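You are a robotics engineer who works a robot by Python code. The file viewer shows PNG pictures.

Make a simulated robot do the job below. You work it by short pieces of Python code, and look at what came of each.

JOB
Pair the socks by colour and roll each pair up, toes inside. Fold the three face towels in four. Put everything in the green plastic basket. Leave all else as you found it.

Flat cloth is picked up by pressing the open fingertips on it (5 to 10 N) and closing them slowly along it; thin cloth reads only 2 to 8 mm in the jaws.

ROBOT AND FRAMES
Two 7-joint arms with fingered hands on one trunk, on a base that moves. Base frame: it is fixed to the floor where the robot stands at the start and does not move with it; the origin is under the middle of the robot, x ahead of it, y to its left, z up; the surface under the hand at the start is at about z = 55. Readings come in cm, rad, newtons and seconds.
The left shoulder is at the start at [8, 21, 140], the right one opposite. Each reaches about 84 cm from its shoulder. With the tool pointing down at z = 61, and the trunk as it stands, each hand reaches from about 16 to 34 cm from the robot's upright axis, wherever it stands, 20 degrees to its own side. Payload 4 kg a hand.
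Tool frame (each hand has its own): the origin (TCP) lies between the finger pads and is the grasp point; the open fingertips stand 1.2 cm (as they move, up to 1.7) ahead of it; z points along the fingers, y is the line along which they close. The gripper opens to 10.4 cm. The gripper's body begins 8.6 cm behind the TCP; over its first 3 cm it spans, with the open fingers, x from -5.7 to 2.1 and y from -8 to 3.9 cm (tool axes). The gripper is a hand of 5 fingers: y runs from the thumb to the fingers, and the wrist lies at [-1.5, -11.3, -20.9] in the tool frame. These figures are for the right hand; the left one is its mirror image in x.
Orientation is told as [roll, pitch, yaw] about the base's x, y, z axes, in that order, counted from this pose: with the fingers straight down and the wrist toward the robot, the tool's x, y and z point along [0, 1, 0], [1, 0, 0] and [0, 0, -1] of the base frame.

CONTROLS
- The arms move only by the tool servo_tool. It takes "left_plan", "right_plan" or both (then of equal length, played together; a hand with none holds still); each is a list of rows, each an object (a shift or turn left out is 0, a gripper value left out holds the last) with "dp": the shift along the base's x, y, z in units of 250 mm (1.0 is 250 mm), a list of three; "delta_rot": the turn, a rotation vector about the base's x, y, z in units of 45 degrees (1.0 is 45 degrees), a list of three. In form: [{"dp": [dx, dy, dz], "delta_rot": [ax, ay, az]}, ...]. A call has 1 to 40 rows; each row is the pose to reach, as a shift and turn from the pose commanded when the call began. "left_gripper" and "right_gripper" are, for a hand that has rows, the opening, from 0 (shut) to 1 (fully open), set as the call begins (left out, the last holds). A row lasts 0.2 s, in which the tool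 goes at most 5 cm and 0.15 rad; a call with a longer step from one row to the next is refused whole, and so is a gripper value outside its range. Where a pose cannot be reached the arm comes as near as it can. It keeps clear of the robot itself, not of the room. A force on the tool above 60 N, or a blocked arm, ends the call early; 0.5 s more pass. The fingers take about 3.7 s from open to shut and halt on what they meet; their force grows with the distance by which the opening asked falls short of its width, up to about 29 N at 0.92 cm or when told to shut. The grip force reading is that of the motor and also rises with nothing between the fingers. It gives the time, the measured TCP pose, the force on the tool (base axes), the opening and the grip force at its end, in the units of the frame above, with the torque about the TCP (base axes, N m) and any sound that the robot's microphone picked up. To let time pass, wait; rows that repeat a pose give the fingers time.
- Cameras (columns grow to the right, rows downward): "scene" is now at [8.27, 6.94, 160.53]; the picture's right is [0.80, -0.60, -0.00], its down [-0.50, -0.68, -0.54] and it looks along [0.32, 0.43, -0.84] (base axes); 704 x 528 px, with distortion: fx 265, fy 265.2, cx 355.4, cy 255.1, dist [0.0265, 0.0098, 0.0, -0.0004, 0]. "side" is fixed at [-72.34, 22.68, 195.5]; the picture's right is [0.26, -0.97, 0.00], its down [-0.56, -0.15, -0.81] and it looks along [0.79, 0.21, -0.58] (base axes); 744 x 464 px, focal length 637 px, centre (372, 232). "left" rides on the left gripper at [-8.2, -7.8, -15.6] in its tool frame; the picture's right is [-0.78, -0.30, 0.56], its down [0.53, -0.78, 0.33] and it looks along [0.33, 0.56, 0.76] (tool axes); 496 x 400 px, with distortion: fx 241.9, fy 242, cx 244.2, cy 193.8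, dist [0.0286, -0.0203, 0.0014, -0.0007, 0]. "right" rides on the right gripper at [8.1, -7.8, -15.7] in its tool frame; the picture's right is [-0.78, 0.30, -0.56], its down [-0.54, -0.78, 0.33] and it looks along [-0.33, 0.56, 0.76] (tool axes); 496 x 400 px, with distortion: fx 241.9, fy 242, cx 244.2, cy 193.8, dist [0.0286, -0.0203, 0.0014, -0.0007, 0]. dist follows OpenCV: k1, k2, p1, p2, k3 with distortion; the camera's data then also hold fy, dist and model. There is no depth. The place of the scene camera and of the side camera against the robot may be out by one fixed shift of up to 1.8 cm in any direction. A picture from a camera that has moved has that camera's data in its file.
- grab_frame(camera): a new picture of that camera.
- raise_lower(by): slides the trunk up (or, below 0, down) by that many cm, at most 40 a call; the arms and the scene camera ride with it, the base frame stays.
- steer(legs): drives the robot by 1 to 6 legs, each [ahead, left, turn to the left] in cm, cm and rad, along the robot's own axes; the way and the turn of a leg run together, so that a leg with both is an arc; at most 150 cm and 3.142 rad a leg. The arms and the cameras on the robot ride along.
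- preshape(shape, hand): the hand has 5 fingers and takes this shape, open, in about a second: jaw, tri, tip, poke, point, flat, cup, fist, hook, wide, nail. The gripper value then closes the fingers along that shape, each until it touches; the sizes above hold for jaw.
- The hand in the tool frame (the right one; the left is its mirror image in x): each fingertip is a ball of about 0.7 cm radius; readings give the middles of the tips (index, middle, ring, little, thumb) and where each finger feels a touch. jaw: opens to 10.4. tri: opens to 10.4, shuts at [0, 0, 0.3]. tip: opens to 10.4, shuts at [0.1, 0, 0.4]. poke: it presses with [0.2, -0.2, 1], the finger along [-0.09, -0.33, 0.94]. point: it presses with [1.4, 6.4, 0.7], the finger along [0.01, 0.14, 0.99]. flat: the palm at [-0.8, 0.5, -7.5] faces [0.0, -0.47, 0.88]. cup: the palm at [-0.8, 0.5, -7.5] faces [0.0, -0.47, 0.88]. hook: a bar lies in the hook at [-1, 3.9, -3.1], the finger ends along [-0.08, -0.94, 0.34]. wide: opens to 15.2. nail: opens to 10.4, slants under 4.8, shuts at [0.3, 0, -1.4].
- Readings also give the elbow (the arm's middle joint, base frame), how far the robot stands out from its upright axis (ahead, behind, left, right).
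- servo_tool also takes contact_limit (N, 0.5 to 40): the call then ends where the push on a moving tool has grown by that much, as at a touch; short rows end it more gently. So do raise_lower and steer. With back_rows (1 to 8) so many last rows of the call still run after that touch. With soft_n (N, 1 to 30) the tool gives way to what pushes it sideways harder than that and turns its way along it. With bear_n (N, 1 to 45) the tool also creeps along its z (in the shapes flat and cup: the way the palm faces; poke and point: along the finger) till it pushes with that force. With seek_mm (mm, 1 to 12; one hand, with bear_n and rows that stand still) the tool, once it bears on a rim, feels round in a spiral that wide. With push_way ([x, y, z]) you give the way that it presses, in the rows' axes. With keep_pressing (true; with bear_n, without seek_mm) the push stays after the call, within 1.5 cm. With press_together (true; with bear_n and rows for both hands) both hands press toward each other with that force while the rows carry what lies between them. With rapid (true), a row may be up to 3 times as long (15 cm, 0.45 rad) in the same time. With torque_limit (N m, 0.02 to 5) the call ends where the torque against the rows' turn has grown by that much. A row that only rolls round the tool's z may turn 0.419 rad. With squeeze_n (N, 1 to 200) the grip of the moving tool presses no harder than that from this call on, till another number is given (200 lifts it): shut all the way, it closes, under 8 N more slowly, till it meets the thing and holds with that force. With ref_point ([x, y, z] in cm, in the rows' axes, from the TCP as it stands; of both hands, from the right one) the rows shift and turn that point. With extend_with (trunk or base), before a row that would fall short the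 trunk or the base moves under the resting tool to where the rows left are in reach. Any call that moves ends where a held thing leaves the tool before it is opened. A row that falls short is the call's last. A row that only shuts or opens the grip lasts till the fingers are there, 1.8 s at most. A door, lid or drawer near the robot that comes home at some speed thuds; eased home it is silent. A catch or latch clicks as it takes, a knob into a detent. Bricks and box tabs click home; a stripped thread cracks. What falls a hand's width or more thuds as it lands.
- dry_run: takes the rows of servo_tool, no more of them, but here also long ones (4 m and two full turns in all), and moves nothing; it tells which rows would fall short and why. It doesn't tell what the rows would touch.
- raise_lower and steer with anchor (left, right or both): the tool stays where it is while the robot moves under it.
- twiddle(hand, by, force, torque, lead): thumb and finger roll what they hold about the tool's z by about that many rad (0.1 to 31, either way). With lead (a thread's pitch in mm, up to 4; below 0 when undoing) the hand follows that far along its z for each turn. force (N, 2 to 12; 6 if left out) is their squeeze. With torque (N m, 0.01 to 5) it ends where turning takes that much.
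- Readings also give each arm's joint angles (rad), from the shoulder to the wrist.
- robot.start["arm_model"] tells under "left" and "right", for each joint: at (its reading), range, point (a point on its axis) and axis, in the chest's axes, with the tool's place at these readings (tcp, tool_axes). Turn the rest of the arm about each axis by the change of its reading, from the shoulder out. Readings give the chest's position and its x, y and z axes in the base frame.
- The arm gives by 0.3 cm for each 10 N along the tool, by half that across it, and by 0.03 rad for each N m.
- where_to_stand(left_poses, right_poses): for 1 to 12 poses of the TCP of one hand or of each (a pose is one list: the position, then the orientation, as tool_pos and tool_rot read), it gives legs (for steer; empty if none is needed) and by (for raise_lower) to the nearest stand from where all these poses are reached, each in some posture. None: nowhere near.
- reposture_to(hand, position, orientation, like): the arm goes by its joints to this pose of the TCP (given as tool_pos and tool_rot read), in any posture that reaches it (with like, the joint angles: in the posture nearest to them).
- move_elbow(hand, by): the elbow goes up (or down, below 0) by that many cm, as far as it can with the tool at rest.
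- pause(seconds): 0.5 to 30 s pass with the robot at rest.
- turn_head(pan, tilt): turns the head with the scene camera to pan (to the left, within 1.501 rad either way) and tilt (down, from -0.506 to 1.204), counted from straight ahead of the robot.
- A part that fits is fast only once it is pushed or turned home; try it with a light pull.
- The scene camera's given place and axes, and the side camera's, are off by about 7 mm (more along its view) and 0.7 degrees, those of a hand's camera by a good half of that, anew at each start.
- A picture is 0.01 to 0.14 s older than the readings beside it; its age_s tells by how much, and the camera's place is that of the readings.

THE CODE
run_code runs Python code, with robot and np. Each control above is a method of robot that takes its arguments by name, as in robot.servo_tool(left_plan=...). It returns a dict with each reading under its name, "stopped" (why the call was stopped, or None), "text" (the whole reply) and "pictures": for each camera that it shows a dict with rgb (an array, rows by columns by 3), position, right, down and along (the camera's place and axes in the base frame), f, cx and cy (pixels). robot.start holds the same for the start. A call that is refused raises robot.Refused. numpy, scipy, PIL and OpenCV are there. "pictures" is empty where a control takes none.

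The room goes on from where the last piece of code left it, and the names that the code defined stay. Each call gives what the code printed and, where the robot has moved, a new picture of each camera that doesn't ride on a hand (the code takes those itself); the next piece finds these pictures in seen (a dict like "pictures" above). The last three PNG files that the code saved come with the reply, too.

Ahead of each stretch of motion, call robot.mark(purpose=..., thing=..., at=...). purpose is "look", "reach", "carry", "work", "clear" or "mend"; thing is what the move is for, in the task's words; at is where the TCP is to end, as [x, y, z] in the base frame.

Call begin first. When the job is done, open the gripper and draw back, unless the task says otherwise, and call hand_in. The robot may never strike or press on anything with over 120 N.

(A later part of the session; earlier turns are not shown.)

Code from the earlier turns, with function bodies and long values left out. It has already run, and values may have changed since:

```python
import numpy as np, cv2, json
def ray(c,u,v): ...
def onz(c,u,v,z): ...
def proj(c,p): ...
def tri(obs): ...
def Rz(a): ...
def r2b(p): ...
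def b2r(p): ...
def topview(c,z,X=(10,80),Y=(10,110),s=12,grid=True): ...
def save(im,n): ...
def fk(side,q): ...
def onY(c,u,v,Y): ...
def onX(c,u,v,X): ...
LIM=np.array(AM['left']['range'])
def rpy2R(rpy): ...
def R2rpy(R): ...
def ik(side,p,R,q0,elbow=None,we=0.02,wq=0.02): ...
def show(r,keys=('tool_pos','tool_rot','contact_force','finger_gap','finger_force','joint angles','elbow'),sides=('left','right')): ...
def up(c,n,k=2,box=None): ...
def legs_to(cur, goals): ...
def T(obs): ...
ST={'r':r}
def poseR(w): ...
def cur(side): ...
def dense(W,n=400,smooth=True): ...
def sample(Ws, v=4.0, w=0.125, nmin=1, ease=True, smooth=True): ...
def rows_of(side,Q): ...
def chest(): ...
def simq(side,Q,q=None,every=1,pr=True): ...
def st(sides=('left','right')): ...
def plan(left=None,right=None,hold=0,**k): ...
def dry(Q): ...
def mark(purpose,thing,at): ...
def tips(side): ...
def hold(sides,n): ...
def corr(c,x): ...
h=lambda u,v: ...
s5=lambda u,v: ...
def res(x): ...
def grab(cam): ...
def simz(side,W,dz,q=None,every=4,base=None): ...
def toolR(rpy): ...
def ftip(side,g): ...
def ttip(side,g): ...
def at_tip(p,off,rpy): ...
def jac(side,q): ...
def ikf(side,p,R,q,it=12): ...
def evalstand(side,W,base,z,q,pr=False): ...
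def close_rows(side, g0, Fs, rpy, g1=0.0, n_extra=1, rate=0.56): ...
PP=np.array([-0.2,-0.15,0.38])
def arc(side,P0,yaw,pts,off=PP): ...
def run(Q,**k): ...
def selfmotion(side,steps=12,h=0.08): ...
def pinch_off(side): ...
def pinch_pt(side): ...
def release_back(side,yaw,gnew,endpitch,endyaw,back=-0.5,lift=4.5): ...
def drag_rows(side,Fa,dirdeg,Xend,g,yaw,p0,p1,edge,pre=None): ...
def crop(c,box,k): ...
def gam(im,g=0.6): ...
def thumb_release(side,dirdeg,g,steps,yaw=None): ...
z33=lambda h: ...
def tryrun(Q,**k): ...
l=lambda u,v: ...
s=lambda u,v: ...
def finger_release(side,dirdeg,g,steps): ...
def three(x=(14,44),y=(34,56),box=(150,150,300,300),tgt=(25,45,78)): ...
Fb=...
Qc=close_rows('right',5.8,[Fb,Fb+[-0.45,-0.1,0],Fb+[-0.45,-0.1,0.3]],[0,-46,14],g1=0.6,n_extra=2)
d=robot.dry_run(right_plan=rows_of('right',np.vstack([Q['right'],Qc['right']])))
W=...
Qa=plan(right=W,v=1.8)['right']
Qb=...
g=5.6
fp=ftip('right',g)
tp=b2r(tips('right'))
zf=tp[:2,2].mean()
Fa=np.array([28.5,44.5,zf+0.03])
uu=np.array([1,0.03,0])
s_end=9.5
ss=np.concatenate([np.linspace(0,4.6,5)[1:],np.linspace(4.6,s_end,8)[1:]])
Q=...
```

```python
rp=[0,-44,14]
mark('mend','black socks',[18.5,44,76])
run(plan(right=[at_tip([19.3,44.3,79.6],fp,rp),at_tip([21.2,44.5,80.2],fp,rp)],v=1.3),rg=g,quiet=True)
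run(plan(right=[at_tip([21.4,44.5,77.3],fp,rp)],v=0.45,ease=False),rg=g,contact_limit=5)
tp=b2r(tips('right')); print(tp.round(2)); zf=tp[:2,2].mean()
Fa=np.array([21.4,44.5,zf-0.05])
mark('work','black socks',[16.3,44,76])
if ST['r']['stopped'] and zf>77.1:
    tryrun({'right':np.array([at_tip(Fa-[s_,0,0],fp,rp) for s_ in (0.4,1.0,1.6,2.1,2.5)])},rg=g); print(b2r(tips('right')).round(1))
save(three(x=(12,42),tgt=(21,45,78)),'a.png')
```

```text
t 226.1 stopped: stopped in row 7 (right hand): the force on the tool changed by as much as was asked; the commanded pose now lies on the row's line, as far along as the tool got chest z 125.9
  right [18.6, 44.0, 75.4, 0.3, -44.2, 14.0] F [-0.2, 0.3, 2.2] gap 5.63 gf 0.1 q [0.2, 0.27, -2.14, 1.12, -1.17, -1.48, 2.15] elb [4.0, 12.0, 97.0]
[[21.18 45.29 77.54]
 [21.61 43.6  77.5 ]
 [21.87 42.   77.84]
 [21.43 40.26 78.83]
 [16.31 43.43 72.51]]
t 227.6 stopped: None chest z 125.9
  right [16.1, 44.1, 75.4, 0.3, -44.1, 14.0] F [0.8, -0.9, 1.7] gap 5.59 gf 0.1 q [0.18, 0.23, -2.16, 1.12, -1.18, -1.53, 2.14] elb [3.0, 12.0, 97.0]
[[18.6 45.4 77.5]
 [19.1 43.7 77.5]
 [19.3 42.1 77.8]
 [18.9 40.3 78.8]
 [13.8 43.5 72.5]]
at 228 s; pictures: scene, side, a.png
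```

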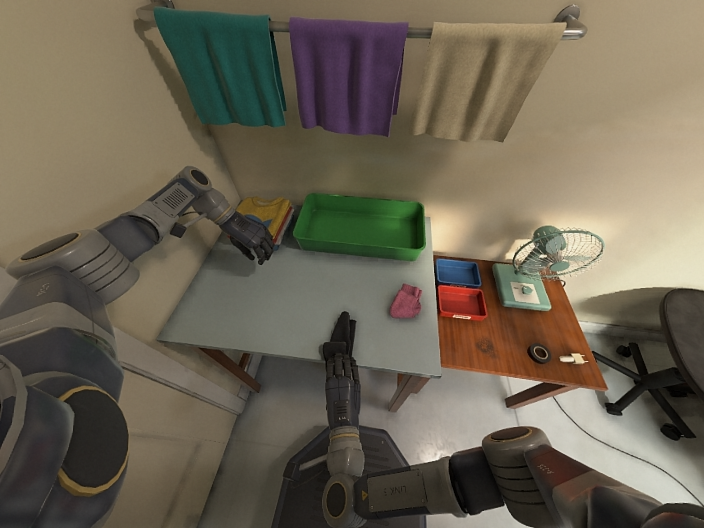

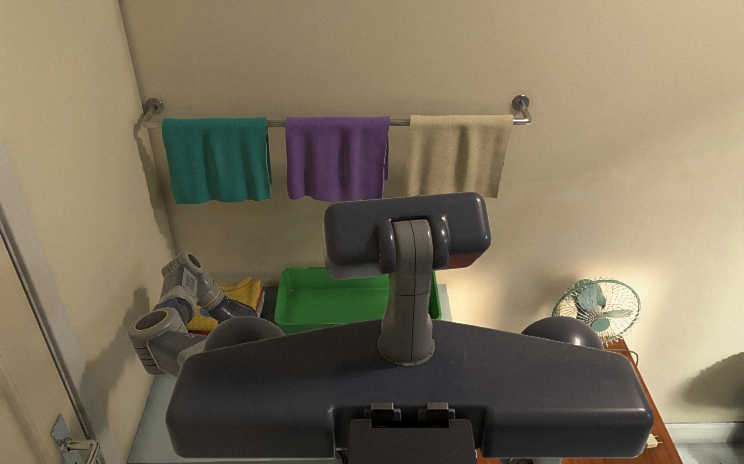

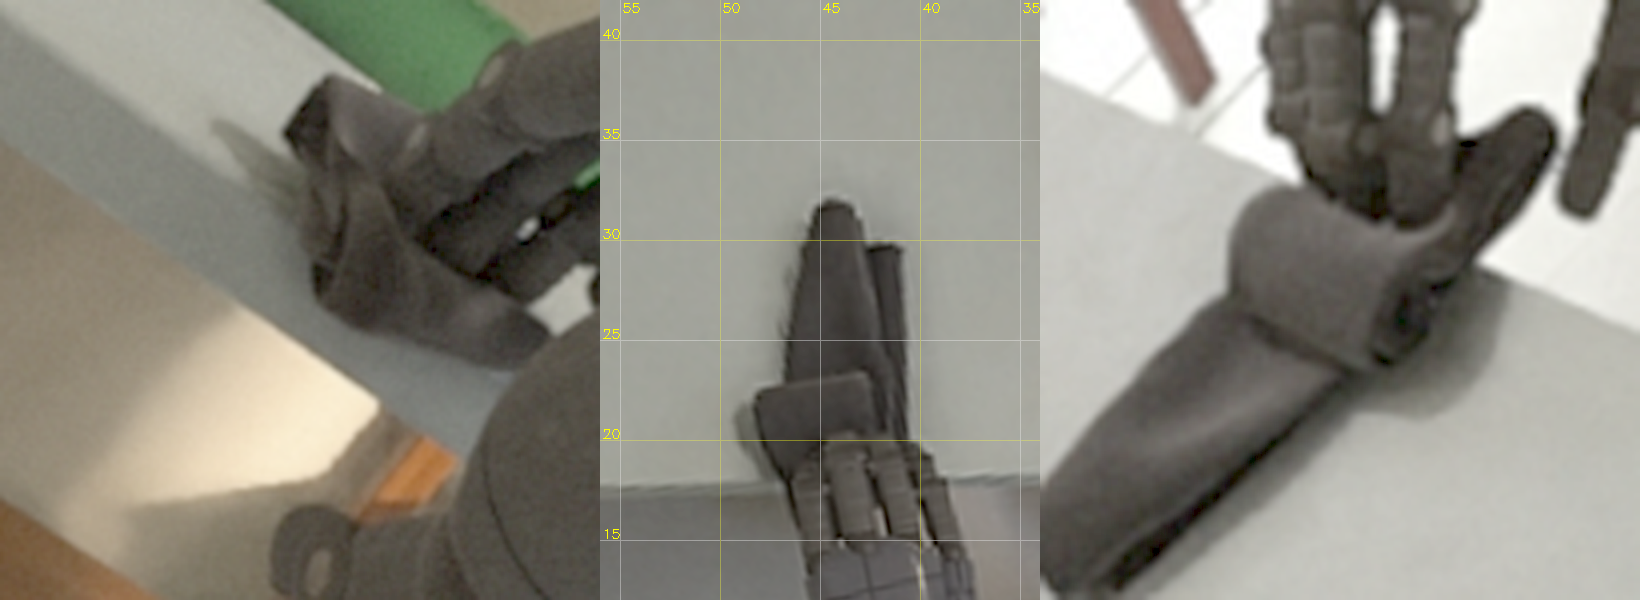

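```python
Fb=np.array([18.85,44.55,77.5])
Qc=close_rows('right',5.6,[Fb,Fb+[-0.3,-0.05,0],Fb+[-0.3,-0.05,0.35]],rp,g1=0.5,n_extra=2)
tryrun(Qc,rg=0,squeeze_n=8); print(b2r(tips('right')).round(1),pinch_pt('right').round(1))
im1=three(x=(12,42),tgt=(21,45,78))
if ST['r']['right_finger_force']>6:
    Pn=pinch_pt('right')
    W=arc('right',Pn,-2,[(0.6,2.9,-32,13),(2.3,4.8,-12,11),(4.8,5.5,9,8),(7.4,4.8,29,5),(9.4,3.1,46,2)],off=pinch_off('right'))
    mark('work','black socks',W[-1])
    r=tryrun(plan(right=W,v=1.7)); print(pinch_pt('right').round(1))
    save(np.vstack([im1,three(x=(12,42))]),'a.png')
else: save(im1,'a.png')
```

```text
t 230.6 stopped: None chest z 125.9
  right [17.6, 44.5, 77.5, -0.5, -44.1, 14.0] F [0.0, -1.0, 1.3] gap 0.0 gf 8.2 q [0.2, 0.27, -2.15, 1.21, -1.16, -1.53, 2.06] elb [4.0, 12.0, 97.0]
[[18.2 45.3 77.7]
 [18.5 43.7 77.4]
 [18.2 41.8 77.5]
 [17.9 40.2 78.5]
 [17.  44.4 76.3]] [17.7 44.5 76.9]
t 234.1 stopped: None chest z 125.9
  right [27.7, 44.2, 79.2, 0.2, 46.6, 2.1] F [-2.6, -1.2, 1.8] gap 0.0 gf 8.3 q [-0.27, 0.84, -0.88, 0.77, 0.74, -1.53, 0.81] elb [16.0, 19.0, 105.0]
[27.1 44.1 79.2]
at 234 s; pictures: scene, side, a.png
```

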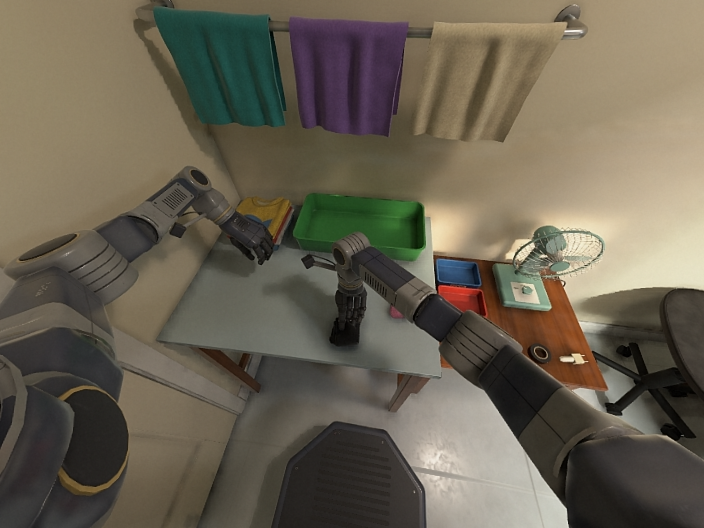

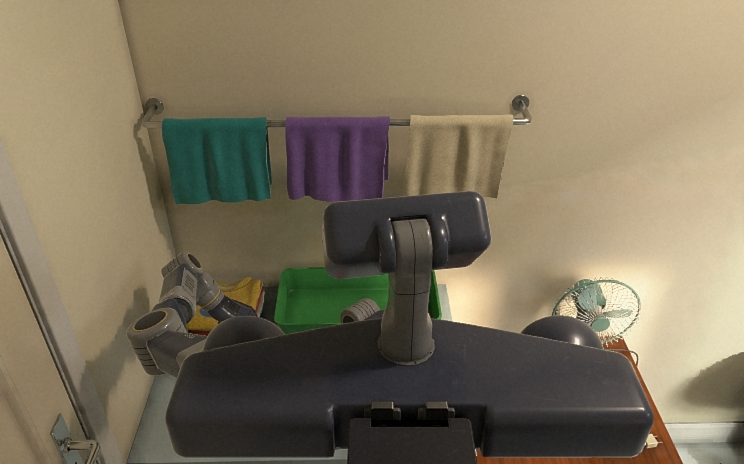

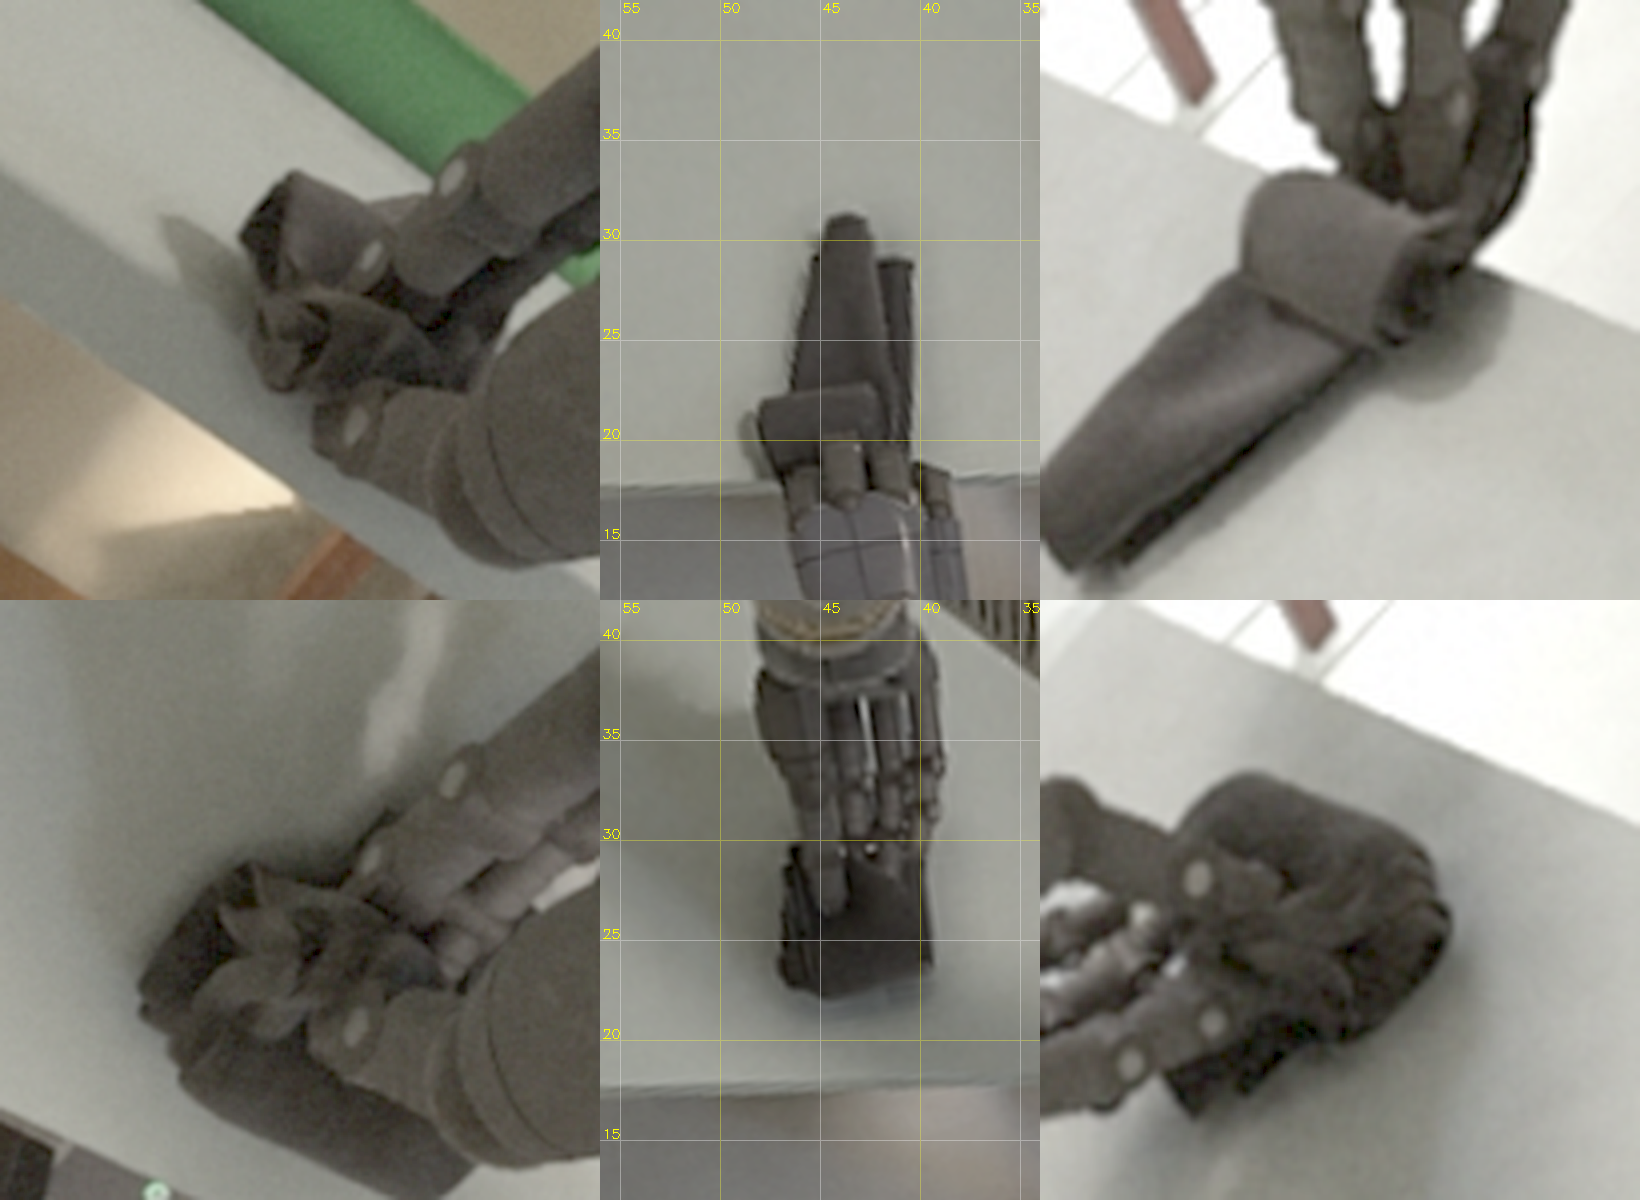

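```python
Q=thumb_release('right',0,1.6,[(0.05,3.5,40),(0.2,3.4,33),(0.5,3.2,26),(0.9,3.0,19),(1.3,2.75,12),(1.7,2.5,7),(1.9,2.2,3),(1.9,2.0,0),(1.9,2.8,0),(1.5,4.5,-2),(0,6.5,-4),(-1.5,7.3,-5)],yaw=3)
mark('clear','black socks',Q['right'][-1])
tryrun(Q,rg=1.6); print(b2r(tips('right')).round(1))
Rb=grab('right')
save(three(box=(110,150,290,330),tgt=(27,44,78)),'a.png'); save(np.hstack([gam(topview(Rb,76.5,X=(16,40),Y=(34,54),s=22),0.5),gam(topview(Rb,78.5,X=(16,40),Y=(34,54),s=22),0.5)]),'b.png')
```

```text
t 237.1 stopped: None chest z 125.85
  right [26.5, 44.3, 83.9, 0.1, -5.4, 2.7] F [-0.5, 0.0, -1.7] gap 1.56 gf 0.0 q [0.03, 0.48, -1.38, 1.58, -0.25, -1.48, 1.33] elb [8.0, 13.0, 99.0]
[[28.1 44.9 83.6]
 [28.2 43.3 83.6]
 [28.2 41.6 84.1]
 [28.2 40.2 85.2]
 [24.9 44.2 83.4]]
at 237 s; pictures: scene, side, a.png, b.png
```

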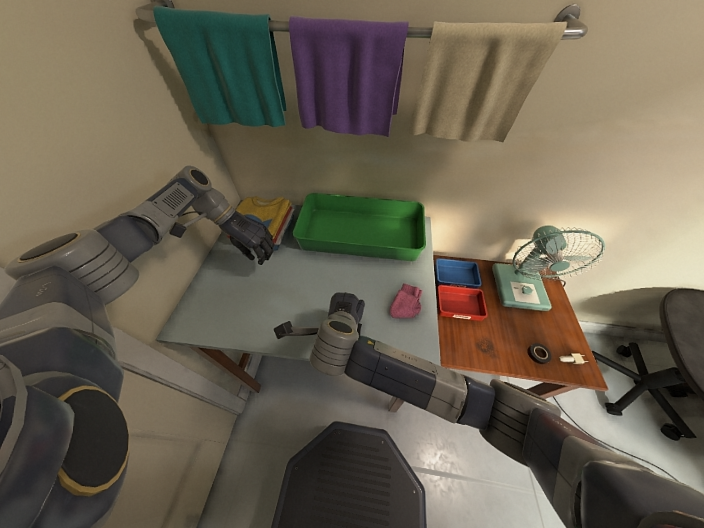

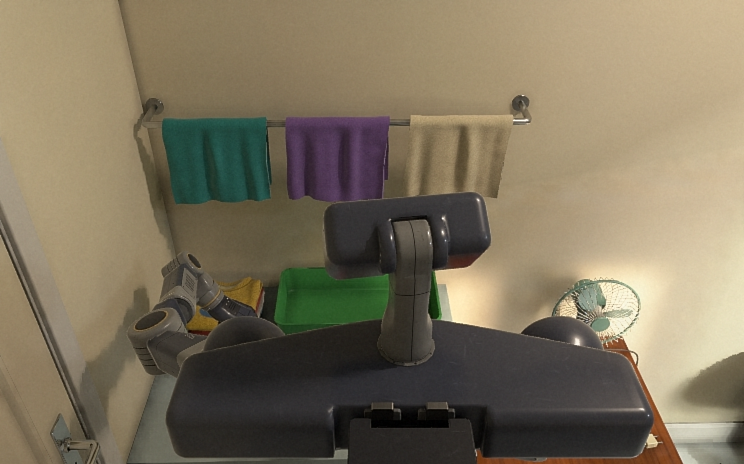

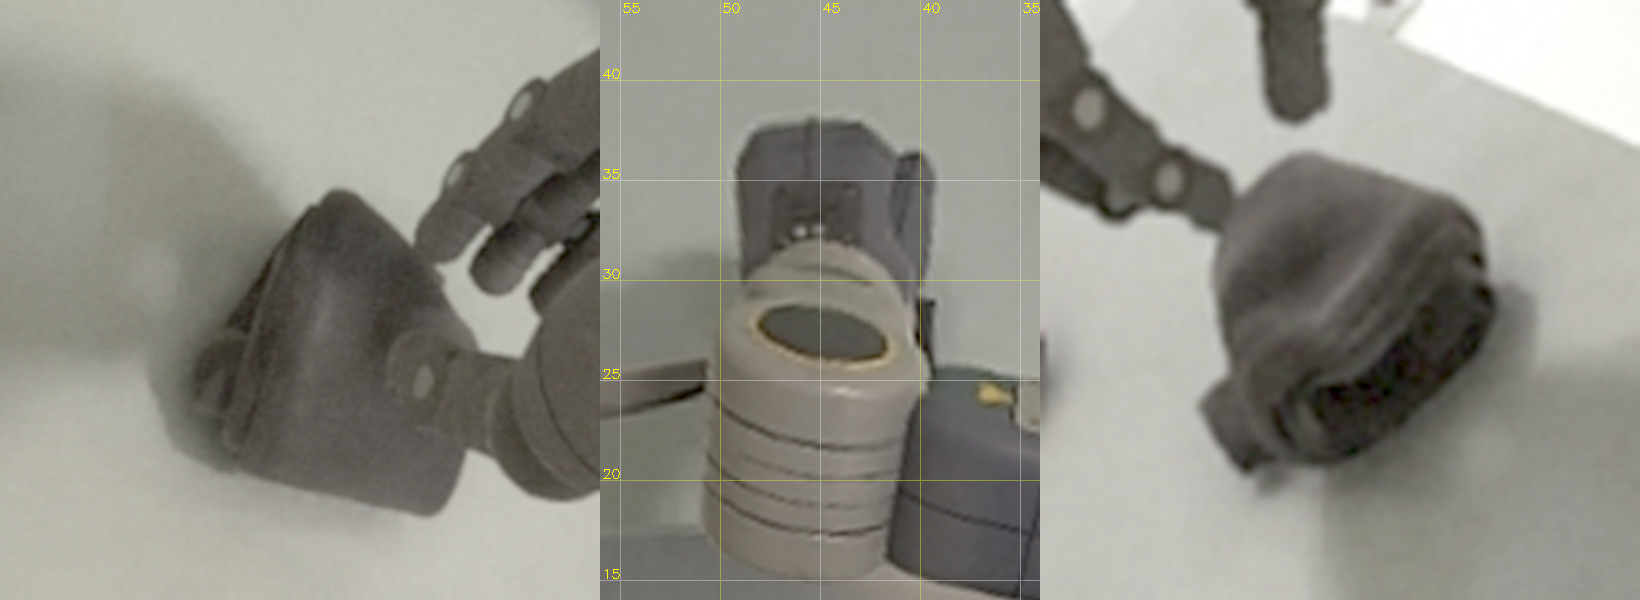

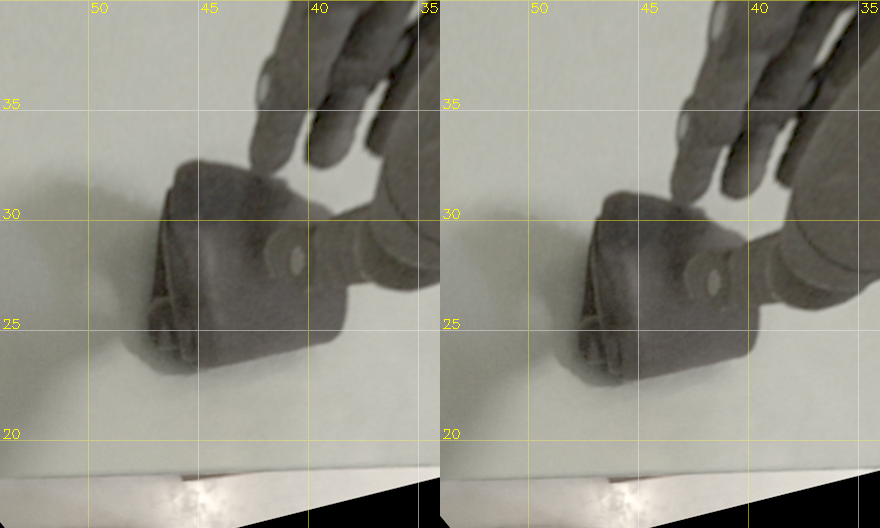

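```python
mark('reach','black sock roll',[26.3,43.7,78.5])
run(plan(right=[[26.3,43.7,81,0,0,0]],v=1.5),rg=1.6,quiet=True)
run(plan(right=[[26.3,43.7,77.8,0,0,0]],v=0.45,ease=False),rg=1.6,contact_limit=5)
c=cur('right'); print(b2r(tips('right')).round(2))
if ST['r']['stopped']:
    mark('carry','black sock roll',[46,40,c[2]])
    Qa=sample({'right':[c,[46,40,c[2],0,0,-2]]},v=2.5)['right']
    tryrun({'right':Qa},rg=1.6)
    mark('clear','black sock roll',[38,29,85])
    tryrun(plan(right=[[46,40,82.5,0,0,-2],[41,34,85.5,0,0,-3],[36.5,28.5,84,0,0,-5]],v=3),rg=5.6)
SCb=grab('scene'); Rb=grab('right')
save(np.hstack([gam(topview(SCb,77.5,X=(24,56),Y=(16,52),s=20),0.6),gam(topview(Rb,77.5,X=(24,56),Y=(16,52),s=20),0.6)]),'a.png')
```

```text
t 240.4 stopped: stopped in row 7 (right hand): the force on the tool changed by as much as was asked; the commanded pose now lies on the row's line, as far along as the tool got chest z 125.85
  right [26.4, 43.6, 78.6, -0.2, -0.2, 0.1] F [-1.0, -1.0, 2.2] gap 1.55 gf 0.0 q [0.01, 0.44, -1.33, 1.44, -0.21, -1.38, 1.35] elb [7.0, 13.0, 98.0]
[[27.94 44.13 78.24]
 [27.98 42.64 78.28]
 [27.99 40.84 78.71]
 [28.06 39.41 79.83]
 [24.79 43.62 78.34]]
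t 242.9 stopped: None chest z 125.87
  right [45.9, 40.1, 78.6, -0.3, 0.0, -2.1] F [-1.1, 1.1, 1.6] gap 1.46 gf 0.0 q [-0.1, 0.8, -1.09, 0.85, 0.12, -1.01, 1.13] elb [16.0, 16.0, 104.0]
t 245.0 stopped: None chest z 125.88
  right [36.5, 28.5, 83.9, 0.3, 0.1, -4.9] F [-0.7, -0.0, 0.1] gap 5.59 gf 0.0 q [0.58, 0.45, -1.31, 1.61, -0.06, -1.3, 0.9] elb [4.0, 7.0, 99.0]
at 245 s; pictures: scene, side, a.png
```

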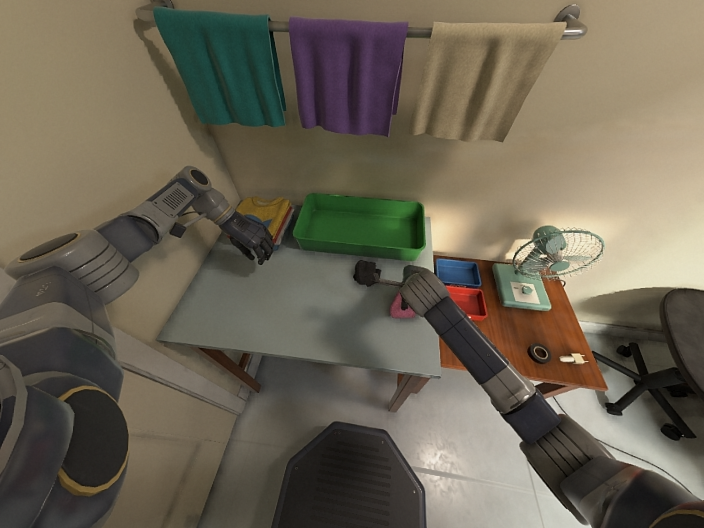

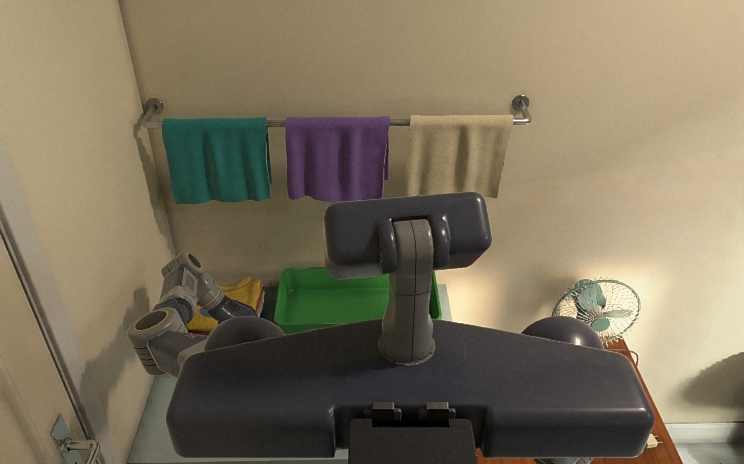

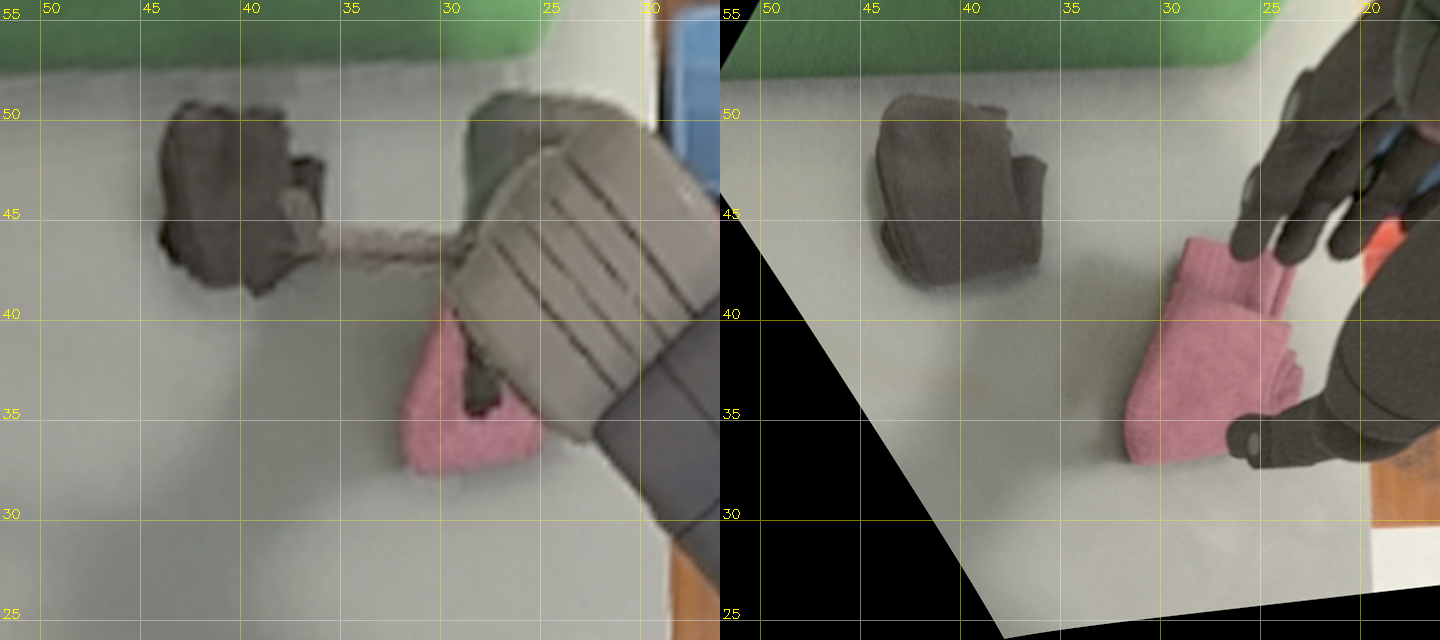

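```python
SCn=grab('scene'); Sn=grab('side'); Rn=grab('right'); Ln=grab('left')
save(np.hstack([gam(topview(SCn,77.5,X=(14,60),Y=(15,60),s=16),0.6)]),'a.png')
save(np.hstack([gam(Rn['rgb'],0.6),gam(Ln['rgb'],0.6)]),'b.png')
save(np.vstack([gam(np.pad(SCn['rgb'],((0,0),(0,40),(0,0))),0.7),gam(Sn['rgb'],0.7)]),'c.png')
st()
```

```text
t 245.0 stopped: None chest z 125.88
  left [40.0, 71.0, 87.0, -0.2, 0.2, -100.2] F [0.8, -0.2, 0.5] gap 1.63 gf 0.0 q [0.72, 1.23, -1.49, 0.48, 1.92, -1.59, -2.05] elb [15.0, 77.0, 116.0]
  right [36.5, 28.5, 83.9, 0.3, 0.1, -4.9] F [-0.7, -0.0, 0.1] gap 5.59 gf 0.0 q [0.58, 0.45, -1.31, 1.61, -0.06, -1.3, 0.9] elb [4.0, 7.0, 99.0]
at 245 s; pictures: a.png, b.png, c.png
```

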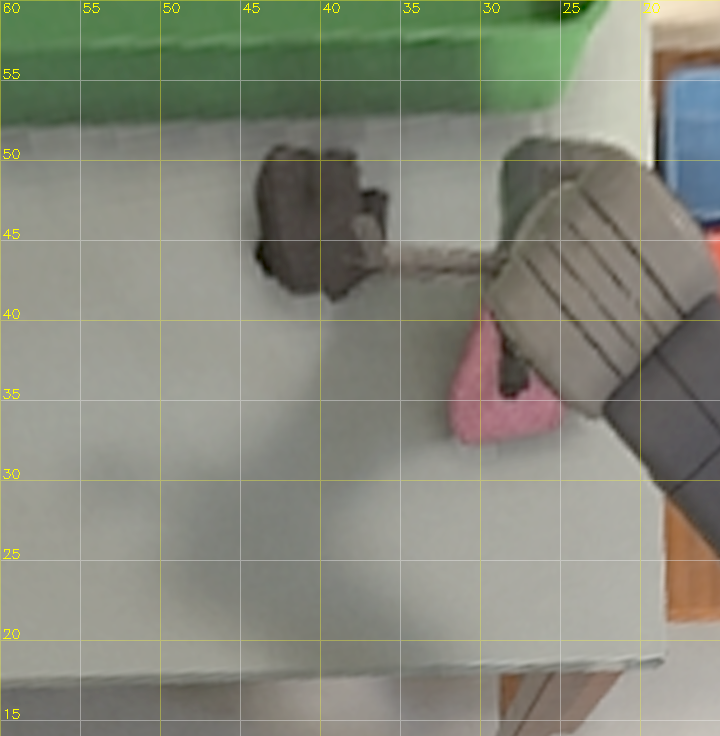

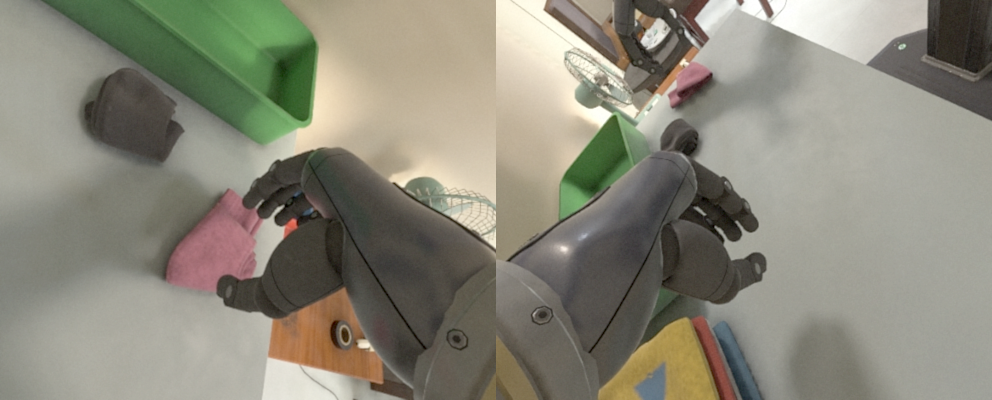

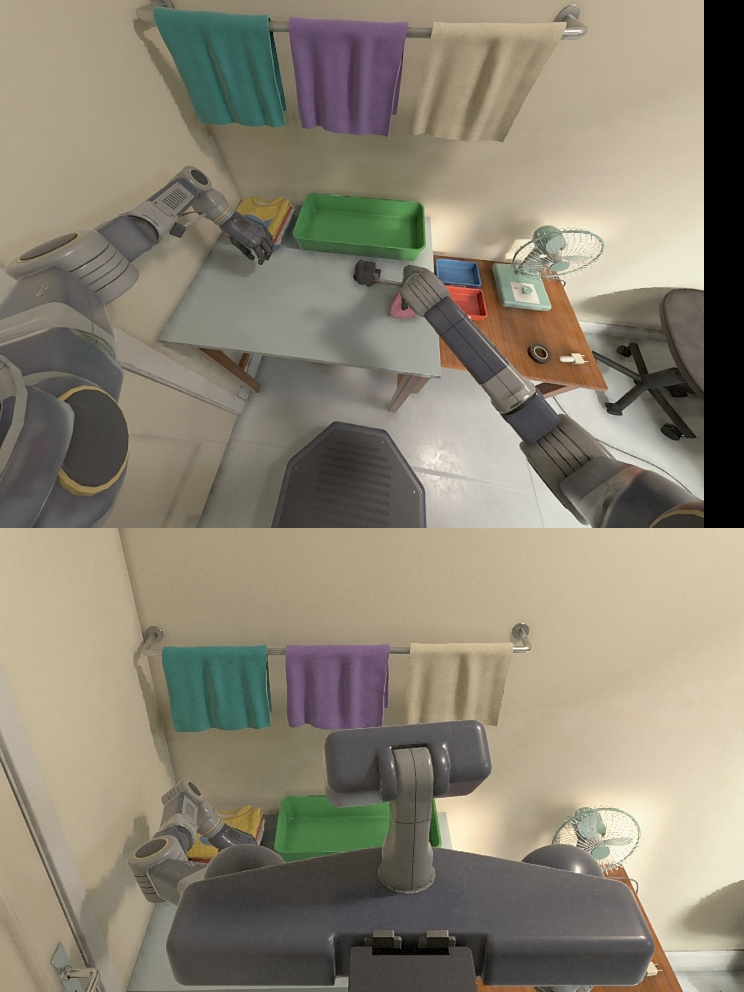

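```python
a=gam(crop(Rn,(150,170,290,310),5),0.7); b=gam(crop(Ln,(150,45,230,125),8.75),0.7)
save(np.hstack([a,b]),'a.png')
save(gam(topview(Rn,77.5,X=(28,52),Y=(18,48),s=28),0.7),'b.png')
print(PP if 'PP' in globals() else None)
```

```text
[-0.2  -0.15  0.38]
at 245 s; pictures: a.png, b.png
```

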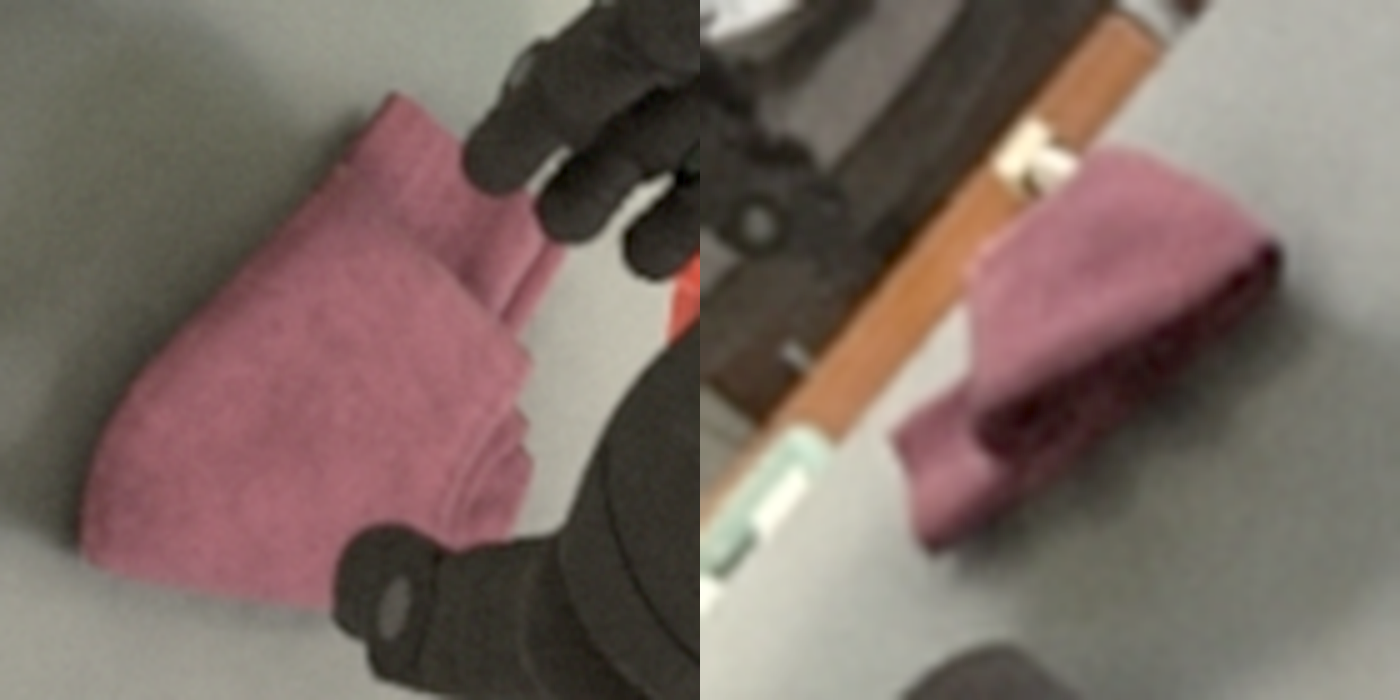

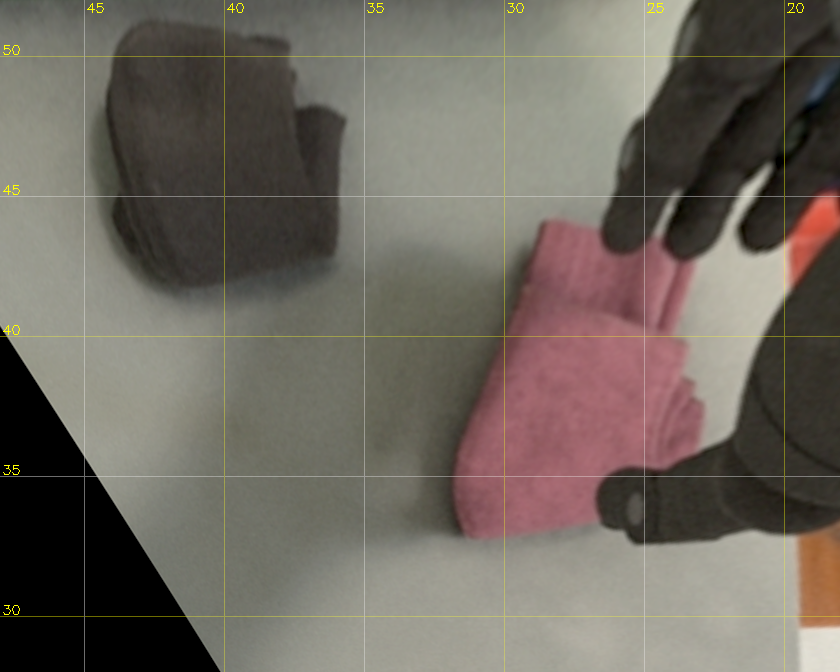

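```python
g=5.6; fp=ftip('right',g)
q0=np.array(ST['r']['right_joint angles'])
for Ye in (28,33,38,44):
    W=[cur('right'),at_tip([35.6,28.2,78.2],fp,[0,0,-6]),at_tip([25.5,(28+Ye)/2+ (Ye-28)*0.15,78.2],fp,[0,0,2]),at_tip([19.3,Ye,78.1],fp,[0,-46,5])]
    W+=arc('right',[19.3,Ye],0,[(0.6,2.9,-32,5),(2.3,4.8,-12,5),(4.8,5.5,9,5),(7.4,4.8,29,5),(9.4,3.1,46,5)])
    print(Ye,evalstand('right',W,(-13.2,36,0),125.9,q0))
print(LIM)
```

```text
28 (np.float64(16.0), array([0.48, 0.98, 0.  , 0.63, 1.43, 0.15, 0.63]), np.float64(0.53), 9)
33 (np.float64(4.3), array([0.6 , 1.16, 0.  , 0.71, 1.67, 0.19, 0.72]), np.float64(0.47), 10)
38 (np.float64(12.0), array([0.  , 0.21, 0.  , 0.82, 1.61, 0.4 , 0.86]), np.float64(0.55), 38)
44 (np.float64(13.4), array([0.  , 0.15, 0.23, 0.71, 1.41, 0.56, 1.  ]), np.float64(0.38), 39)
[[-1.8675   1.8675 ]
 [-1.15192  2.16421]
 [-2.56563  2.56563]
 [ 0.03491  2.56563]
 [-2.86234  2.86234]
 [-2.00713  2.00713]
 [-3.00197  3.00197]]
at 245 s; pictures: none, as the robot has not moved
```

```python
for Ye in (28,33,38,44):
  for yw in (5,15,25):
    W=[at_tip([35.6,28.2,78.2],fp,[0,0,-6]),at_tip([25.5,(28+Ye)/2+ (Ye-28)*0.15,78.2],fp,[0,0,yw-3]),at_tip([19.3,Ye,78.1],fp,[0,-46,yw])]
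    W+=arc('right',[19.3,Ye],yw-5,[(0.6,2.9,-32,yw),(2.3,4.8,-12,yw),(4.8,5.5,9,yw),(7.4,4.8,29,yw),(9.4,3.1,46,yw)])
    Q=plan(right=W,v=4,w=0.14); print(Ye,yw,end=' '); dry(Q)
```

```text
28 5 rows 23 every row is in reach
right fingertips at the last pose, as now bent (base frame): [[22.7, 36.0, 76.6], [23.3, 34.4, 76.6], [24.2, 32.9, 76.8], [25.6, 31.9, 77.6], [18.3, 33.8, 81.8]]
28 15 rows 23 every row is in reach
right fingertips at the last pose, as now bent (base frame): [[21.9, 37.9, 76.6], [22.7, 36.4, 76.6], [23.9, 35.1, 76.8], [25.4, 34.3, 77.6], [17.9, 35.0, 81.8]]
28 25 rows 24 every row is in reach
right fingertips at the last pose, as now bent (base frame): [[20.7, 39.6, 76.6], [21.8, 38.3, 76.6], [23.1, 37.2, 76.8], [24.7, 36.7, 77.6], [17.3, 36.0, 81.8]]
33 5 rows 23 every row is in reach
right fingertips at the last pose, as now bent (base frame): [[21.5, 40.8, 76.6], [22.0, 39.2, 76.6], [22.9, 37.7, 76.8], [24.3, 36.7, 77.6], [17.1, 38.6, 81.8]]
33 15 rows 23 every row is in reach
right fingertips at the last pose, as now bent (base frame): [[20.6, 42.7, 76.6], [21.4, 41.2, 76.6], [22.6, 39.9, 76.8], [24.1, 39.2, 77.6], [16.7, 39.8, 81.8]]
33 25 rows 24 every row is in reach
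right fingertips at the last pose, as now bent (base frame): [[19.4, 44.4, 76.6], [20.5, 43.1, 76.6], [21.8, 42.0, 76.8], [23.5, 41.5, 77.6], [16.0, 40.9, 81.8]]
38 5 rows 24 every row is in reach
right fingertips at the last pose, as now bent (base frame): [[20.2, 45.7, 76.6], [20.7, 44.1, 76.6], [21.7, 42.6, 76.8], [23.0, 41.6, 77.6], [15.8, 43.5, 81.8]]
38 15 rows 24 every row is in reach
right fingertips at the last pose, as now bent (base frame): [[19.3, 47.5, 76.6], [20.2, 46.1, 76.6], [21.3, 44.8, 76.8], [22.8, 44.0, 77.6], [15.4, 44.6, 81.8]]
38 25 rows 24 every row is in reach
right fingertips at the last pose, as now bent (base frame): [[18.1, 49.3, 76.6], [19.2, 47.9, 76.6], [20.6, 46.9, 76.8], [22.2, 46.4, 77.6], [14.8, 45.7, 81.8]]
44 5 rows 24 every row is in reach
right fingertips at the last pose, as now bent (base frame): [[18.6, 51.5, 76.6], [19.2, 49.9, 76.6], [20.1, 48.4, 76.8], [21.5, 47.4, 77.6], [14.3, 49.3, 81.8]]
44 15 rows 24 every row is in reach
right fingertips at the last pose, as now bent (base frame): [[17.8, 53.3, 76.6], [18.6, 51.9, 76.6], [19.8, 50.6, 76.8], [21.3, 49.8, 77.6], [13.8, 50.4, 81.8]]
44 25 rows 25 every row is in reach
right fingertips at the last pose, as now bent (base frame): [[16.6, 55.1, 76.6], [17.7, 53.7, 76.6], [19.0, 52.7, 76.8], [20.6, 52.2, 77.6], [13.2, 51.5, 81.8]]
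at 245 s; pictures: scene, side
```

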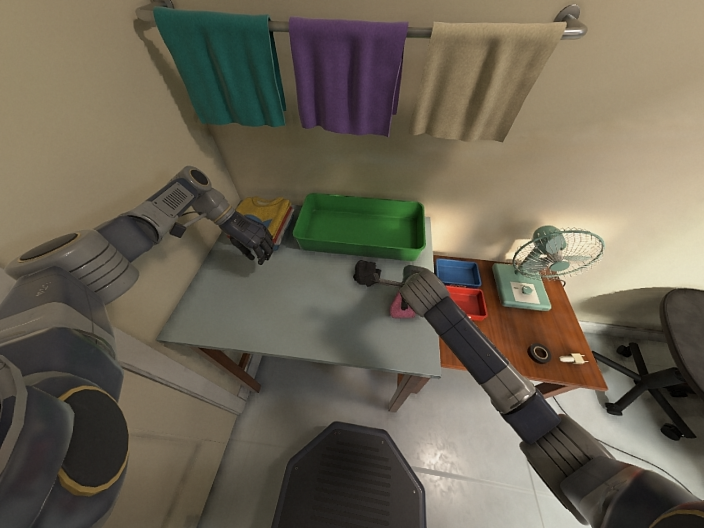

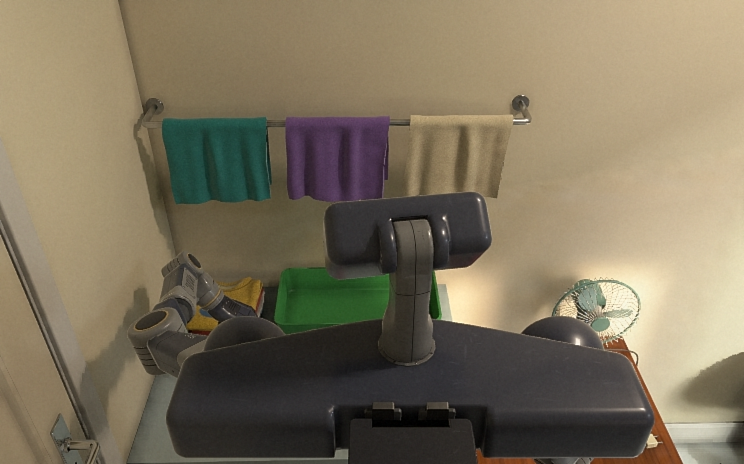

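```python
g=5.6; fp=ftip('right',g)
Fa=np.array([35.6,28.3,0])
W1=at_tip([35.6,28.3,80.0],fp,[0,0,-6]); 
mark('reach','pink socks',at_tip([35.6,28.3,78],fp,[0,0,-6]))
Q=plan(right=[W1],v=2.5)
r=run(Q,rg=5.6,quiet=True)
Q={'right':np.array([at_tip([35.6,28.3,z],fp,[0,0,-6]) for z in np.arange(79.5,77.3,-0.4)])}
r=run(Q,rg=5.6,contact_limit=5)
print(b2r(tips('right')).round(2))
save(three(x=(20,50),y=(18,42),tgt=(36,28,78)),'a.png')
```

```text
t 248.2 stopped: stopped in row 6 (right hand): the force on the tool changed by as much as was asked; the commanded pose now lies on the row's line, as far along as the tool got chest z 125.85
  right [32.2, 28.8, 78.3, -0.4, -0.6, -6.3] F [-1.0, -0.7, 4.1] gap 5.58 gf 0.0 q [0.83, 0.22, -1.52, 1.58, -0.29, -1.16, 0.92] elb [-2.0, 9.0, 97.0]
[[35.81 29.06 77.93]
 [35.53 27.41 77.88]
 [35.54 25.69 78.43]
 [35.45 24.25 79.61]
 [28.75 29.21 77.93]]
at 248 s; pictures: scene, side, a.png
```

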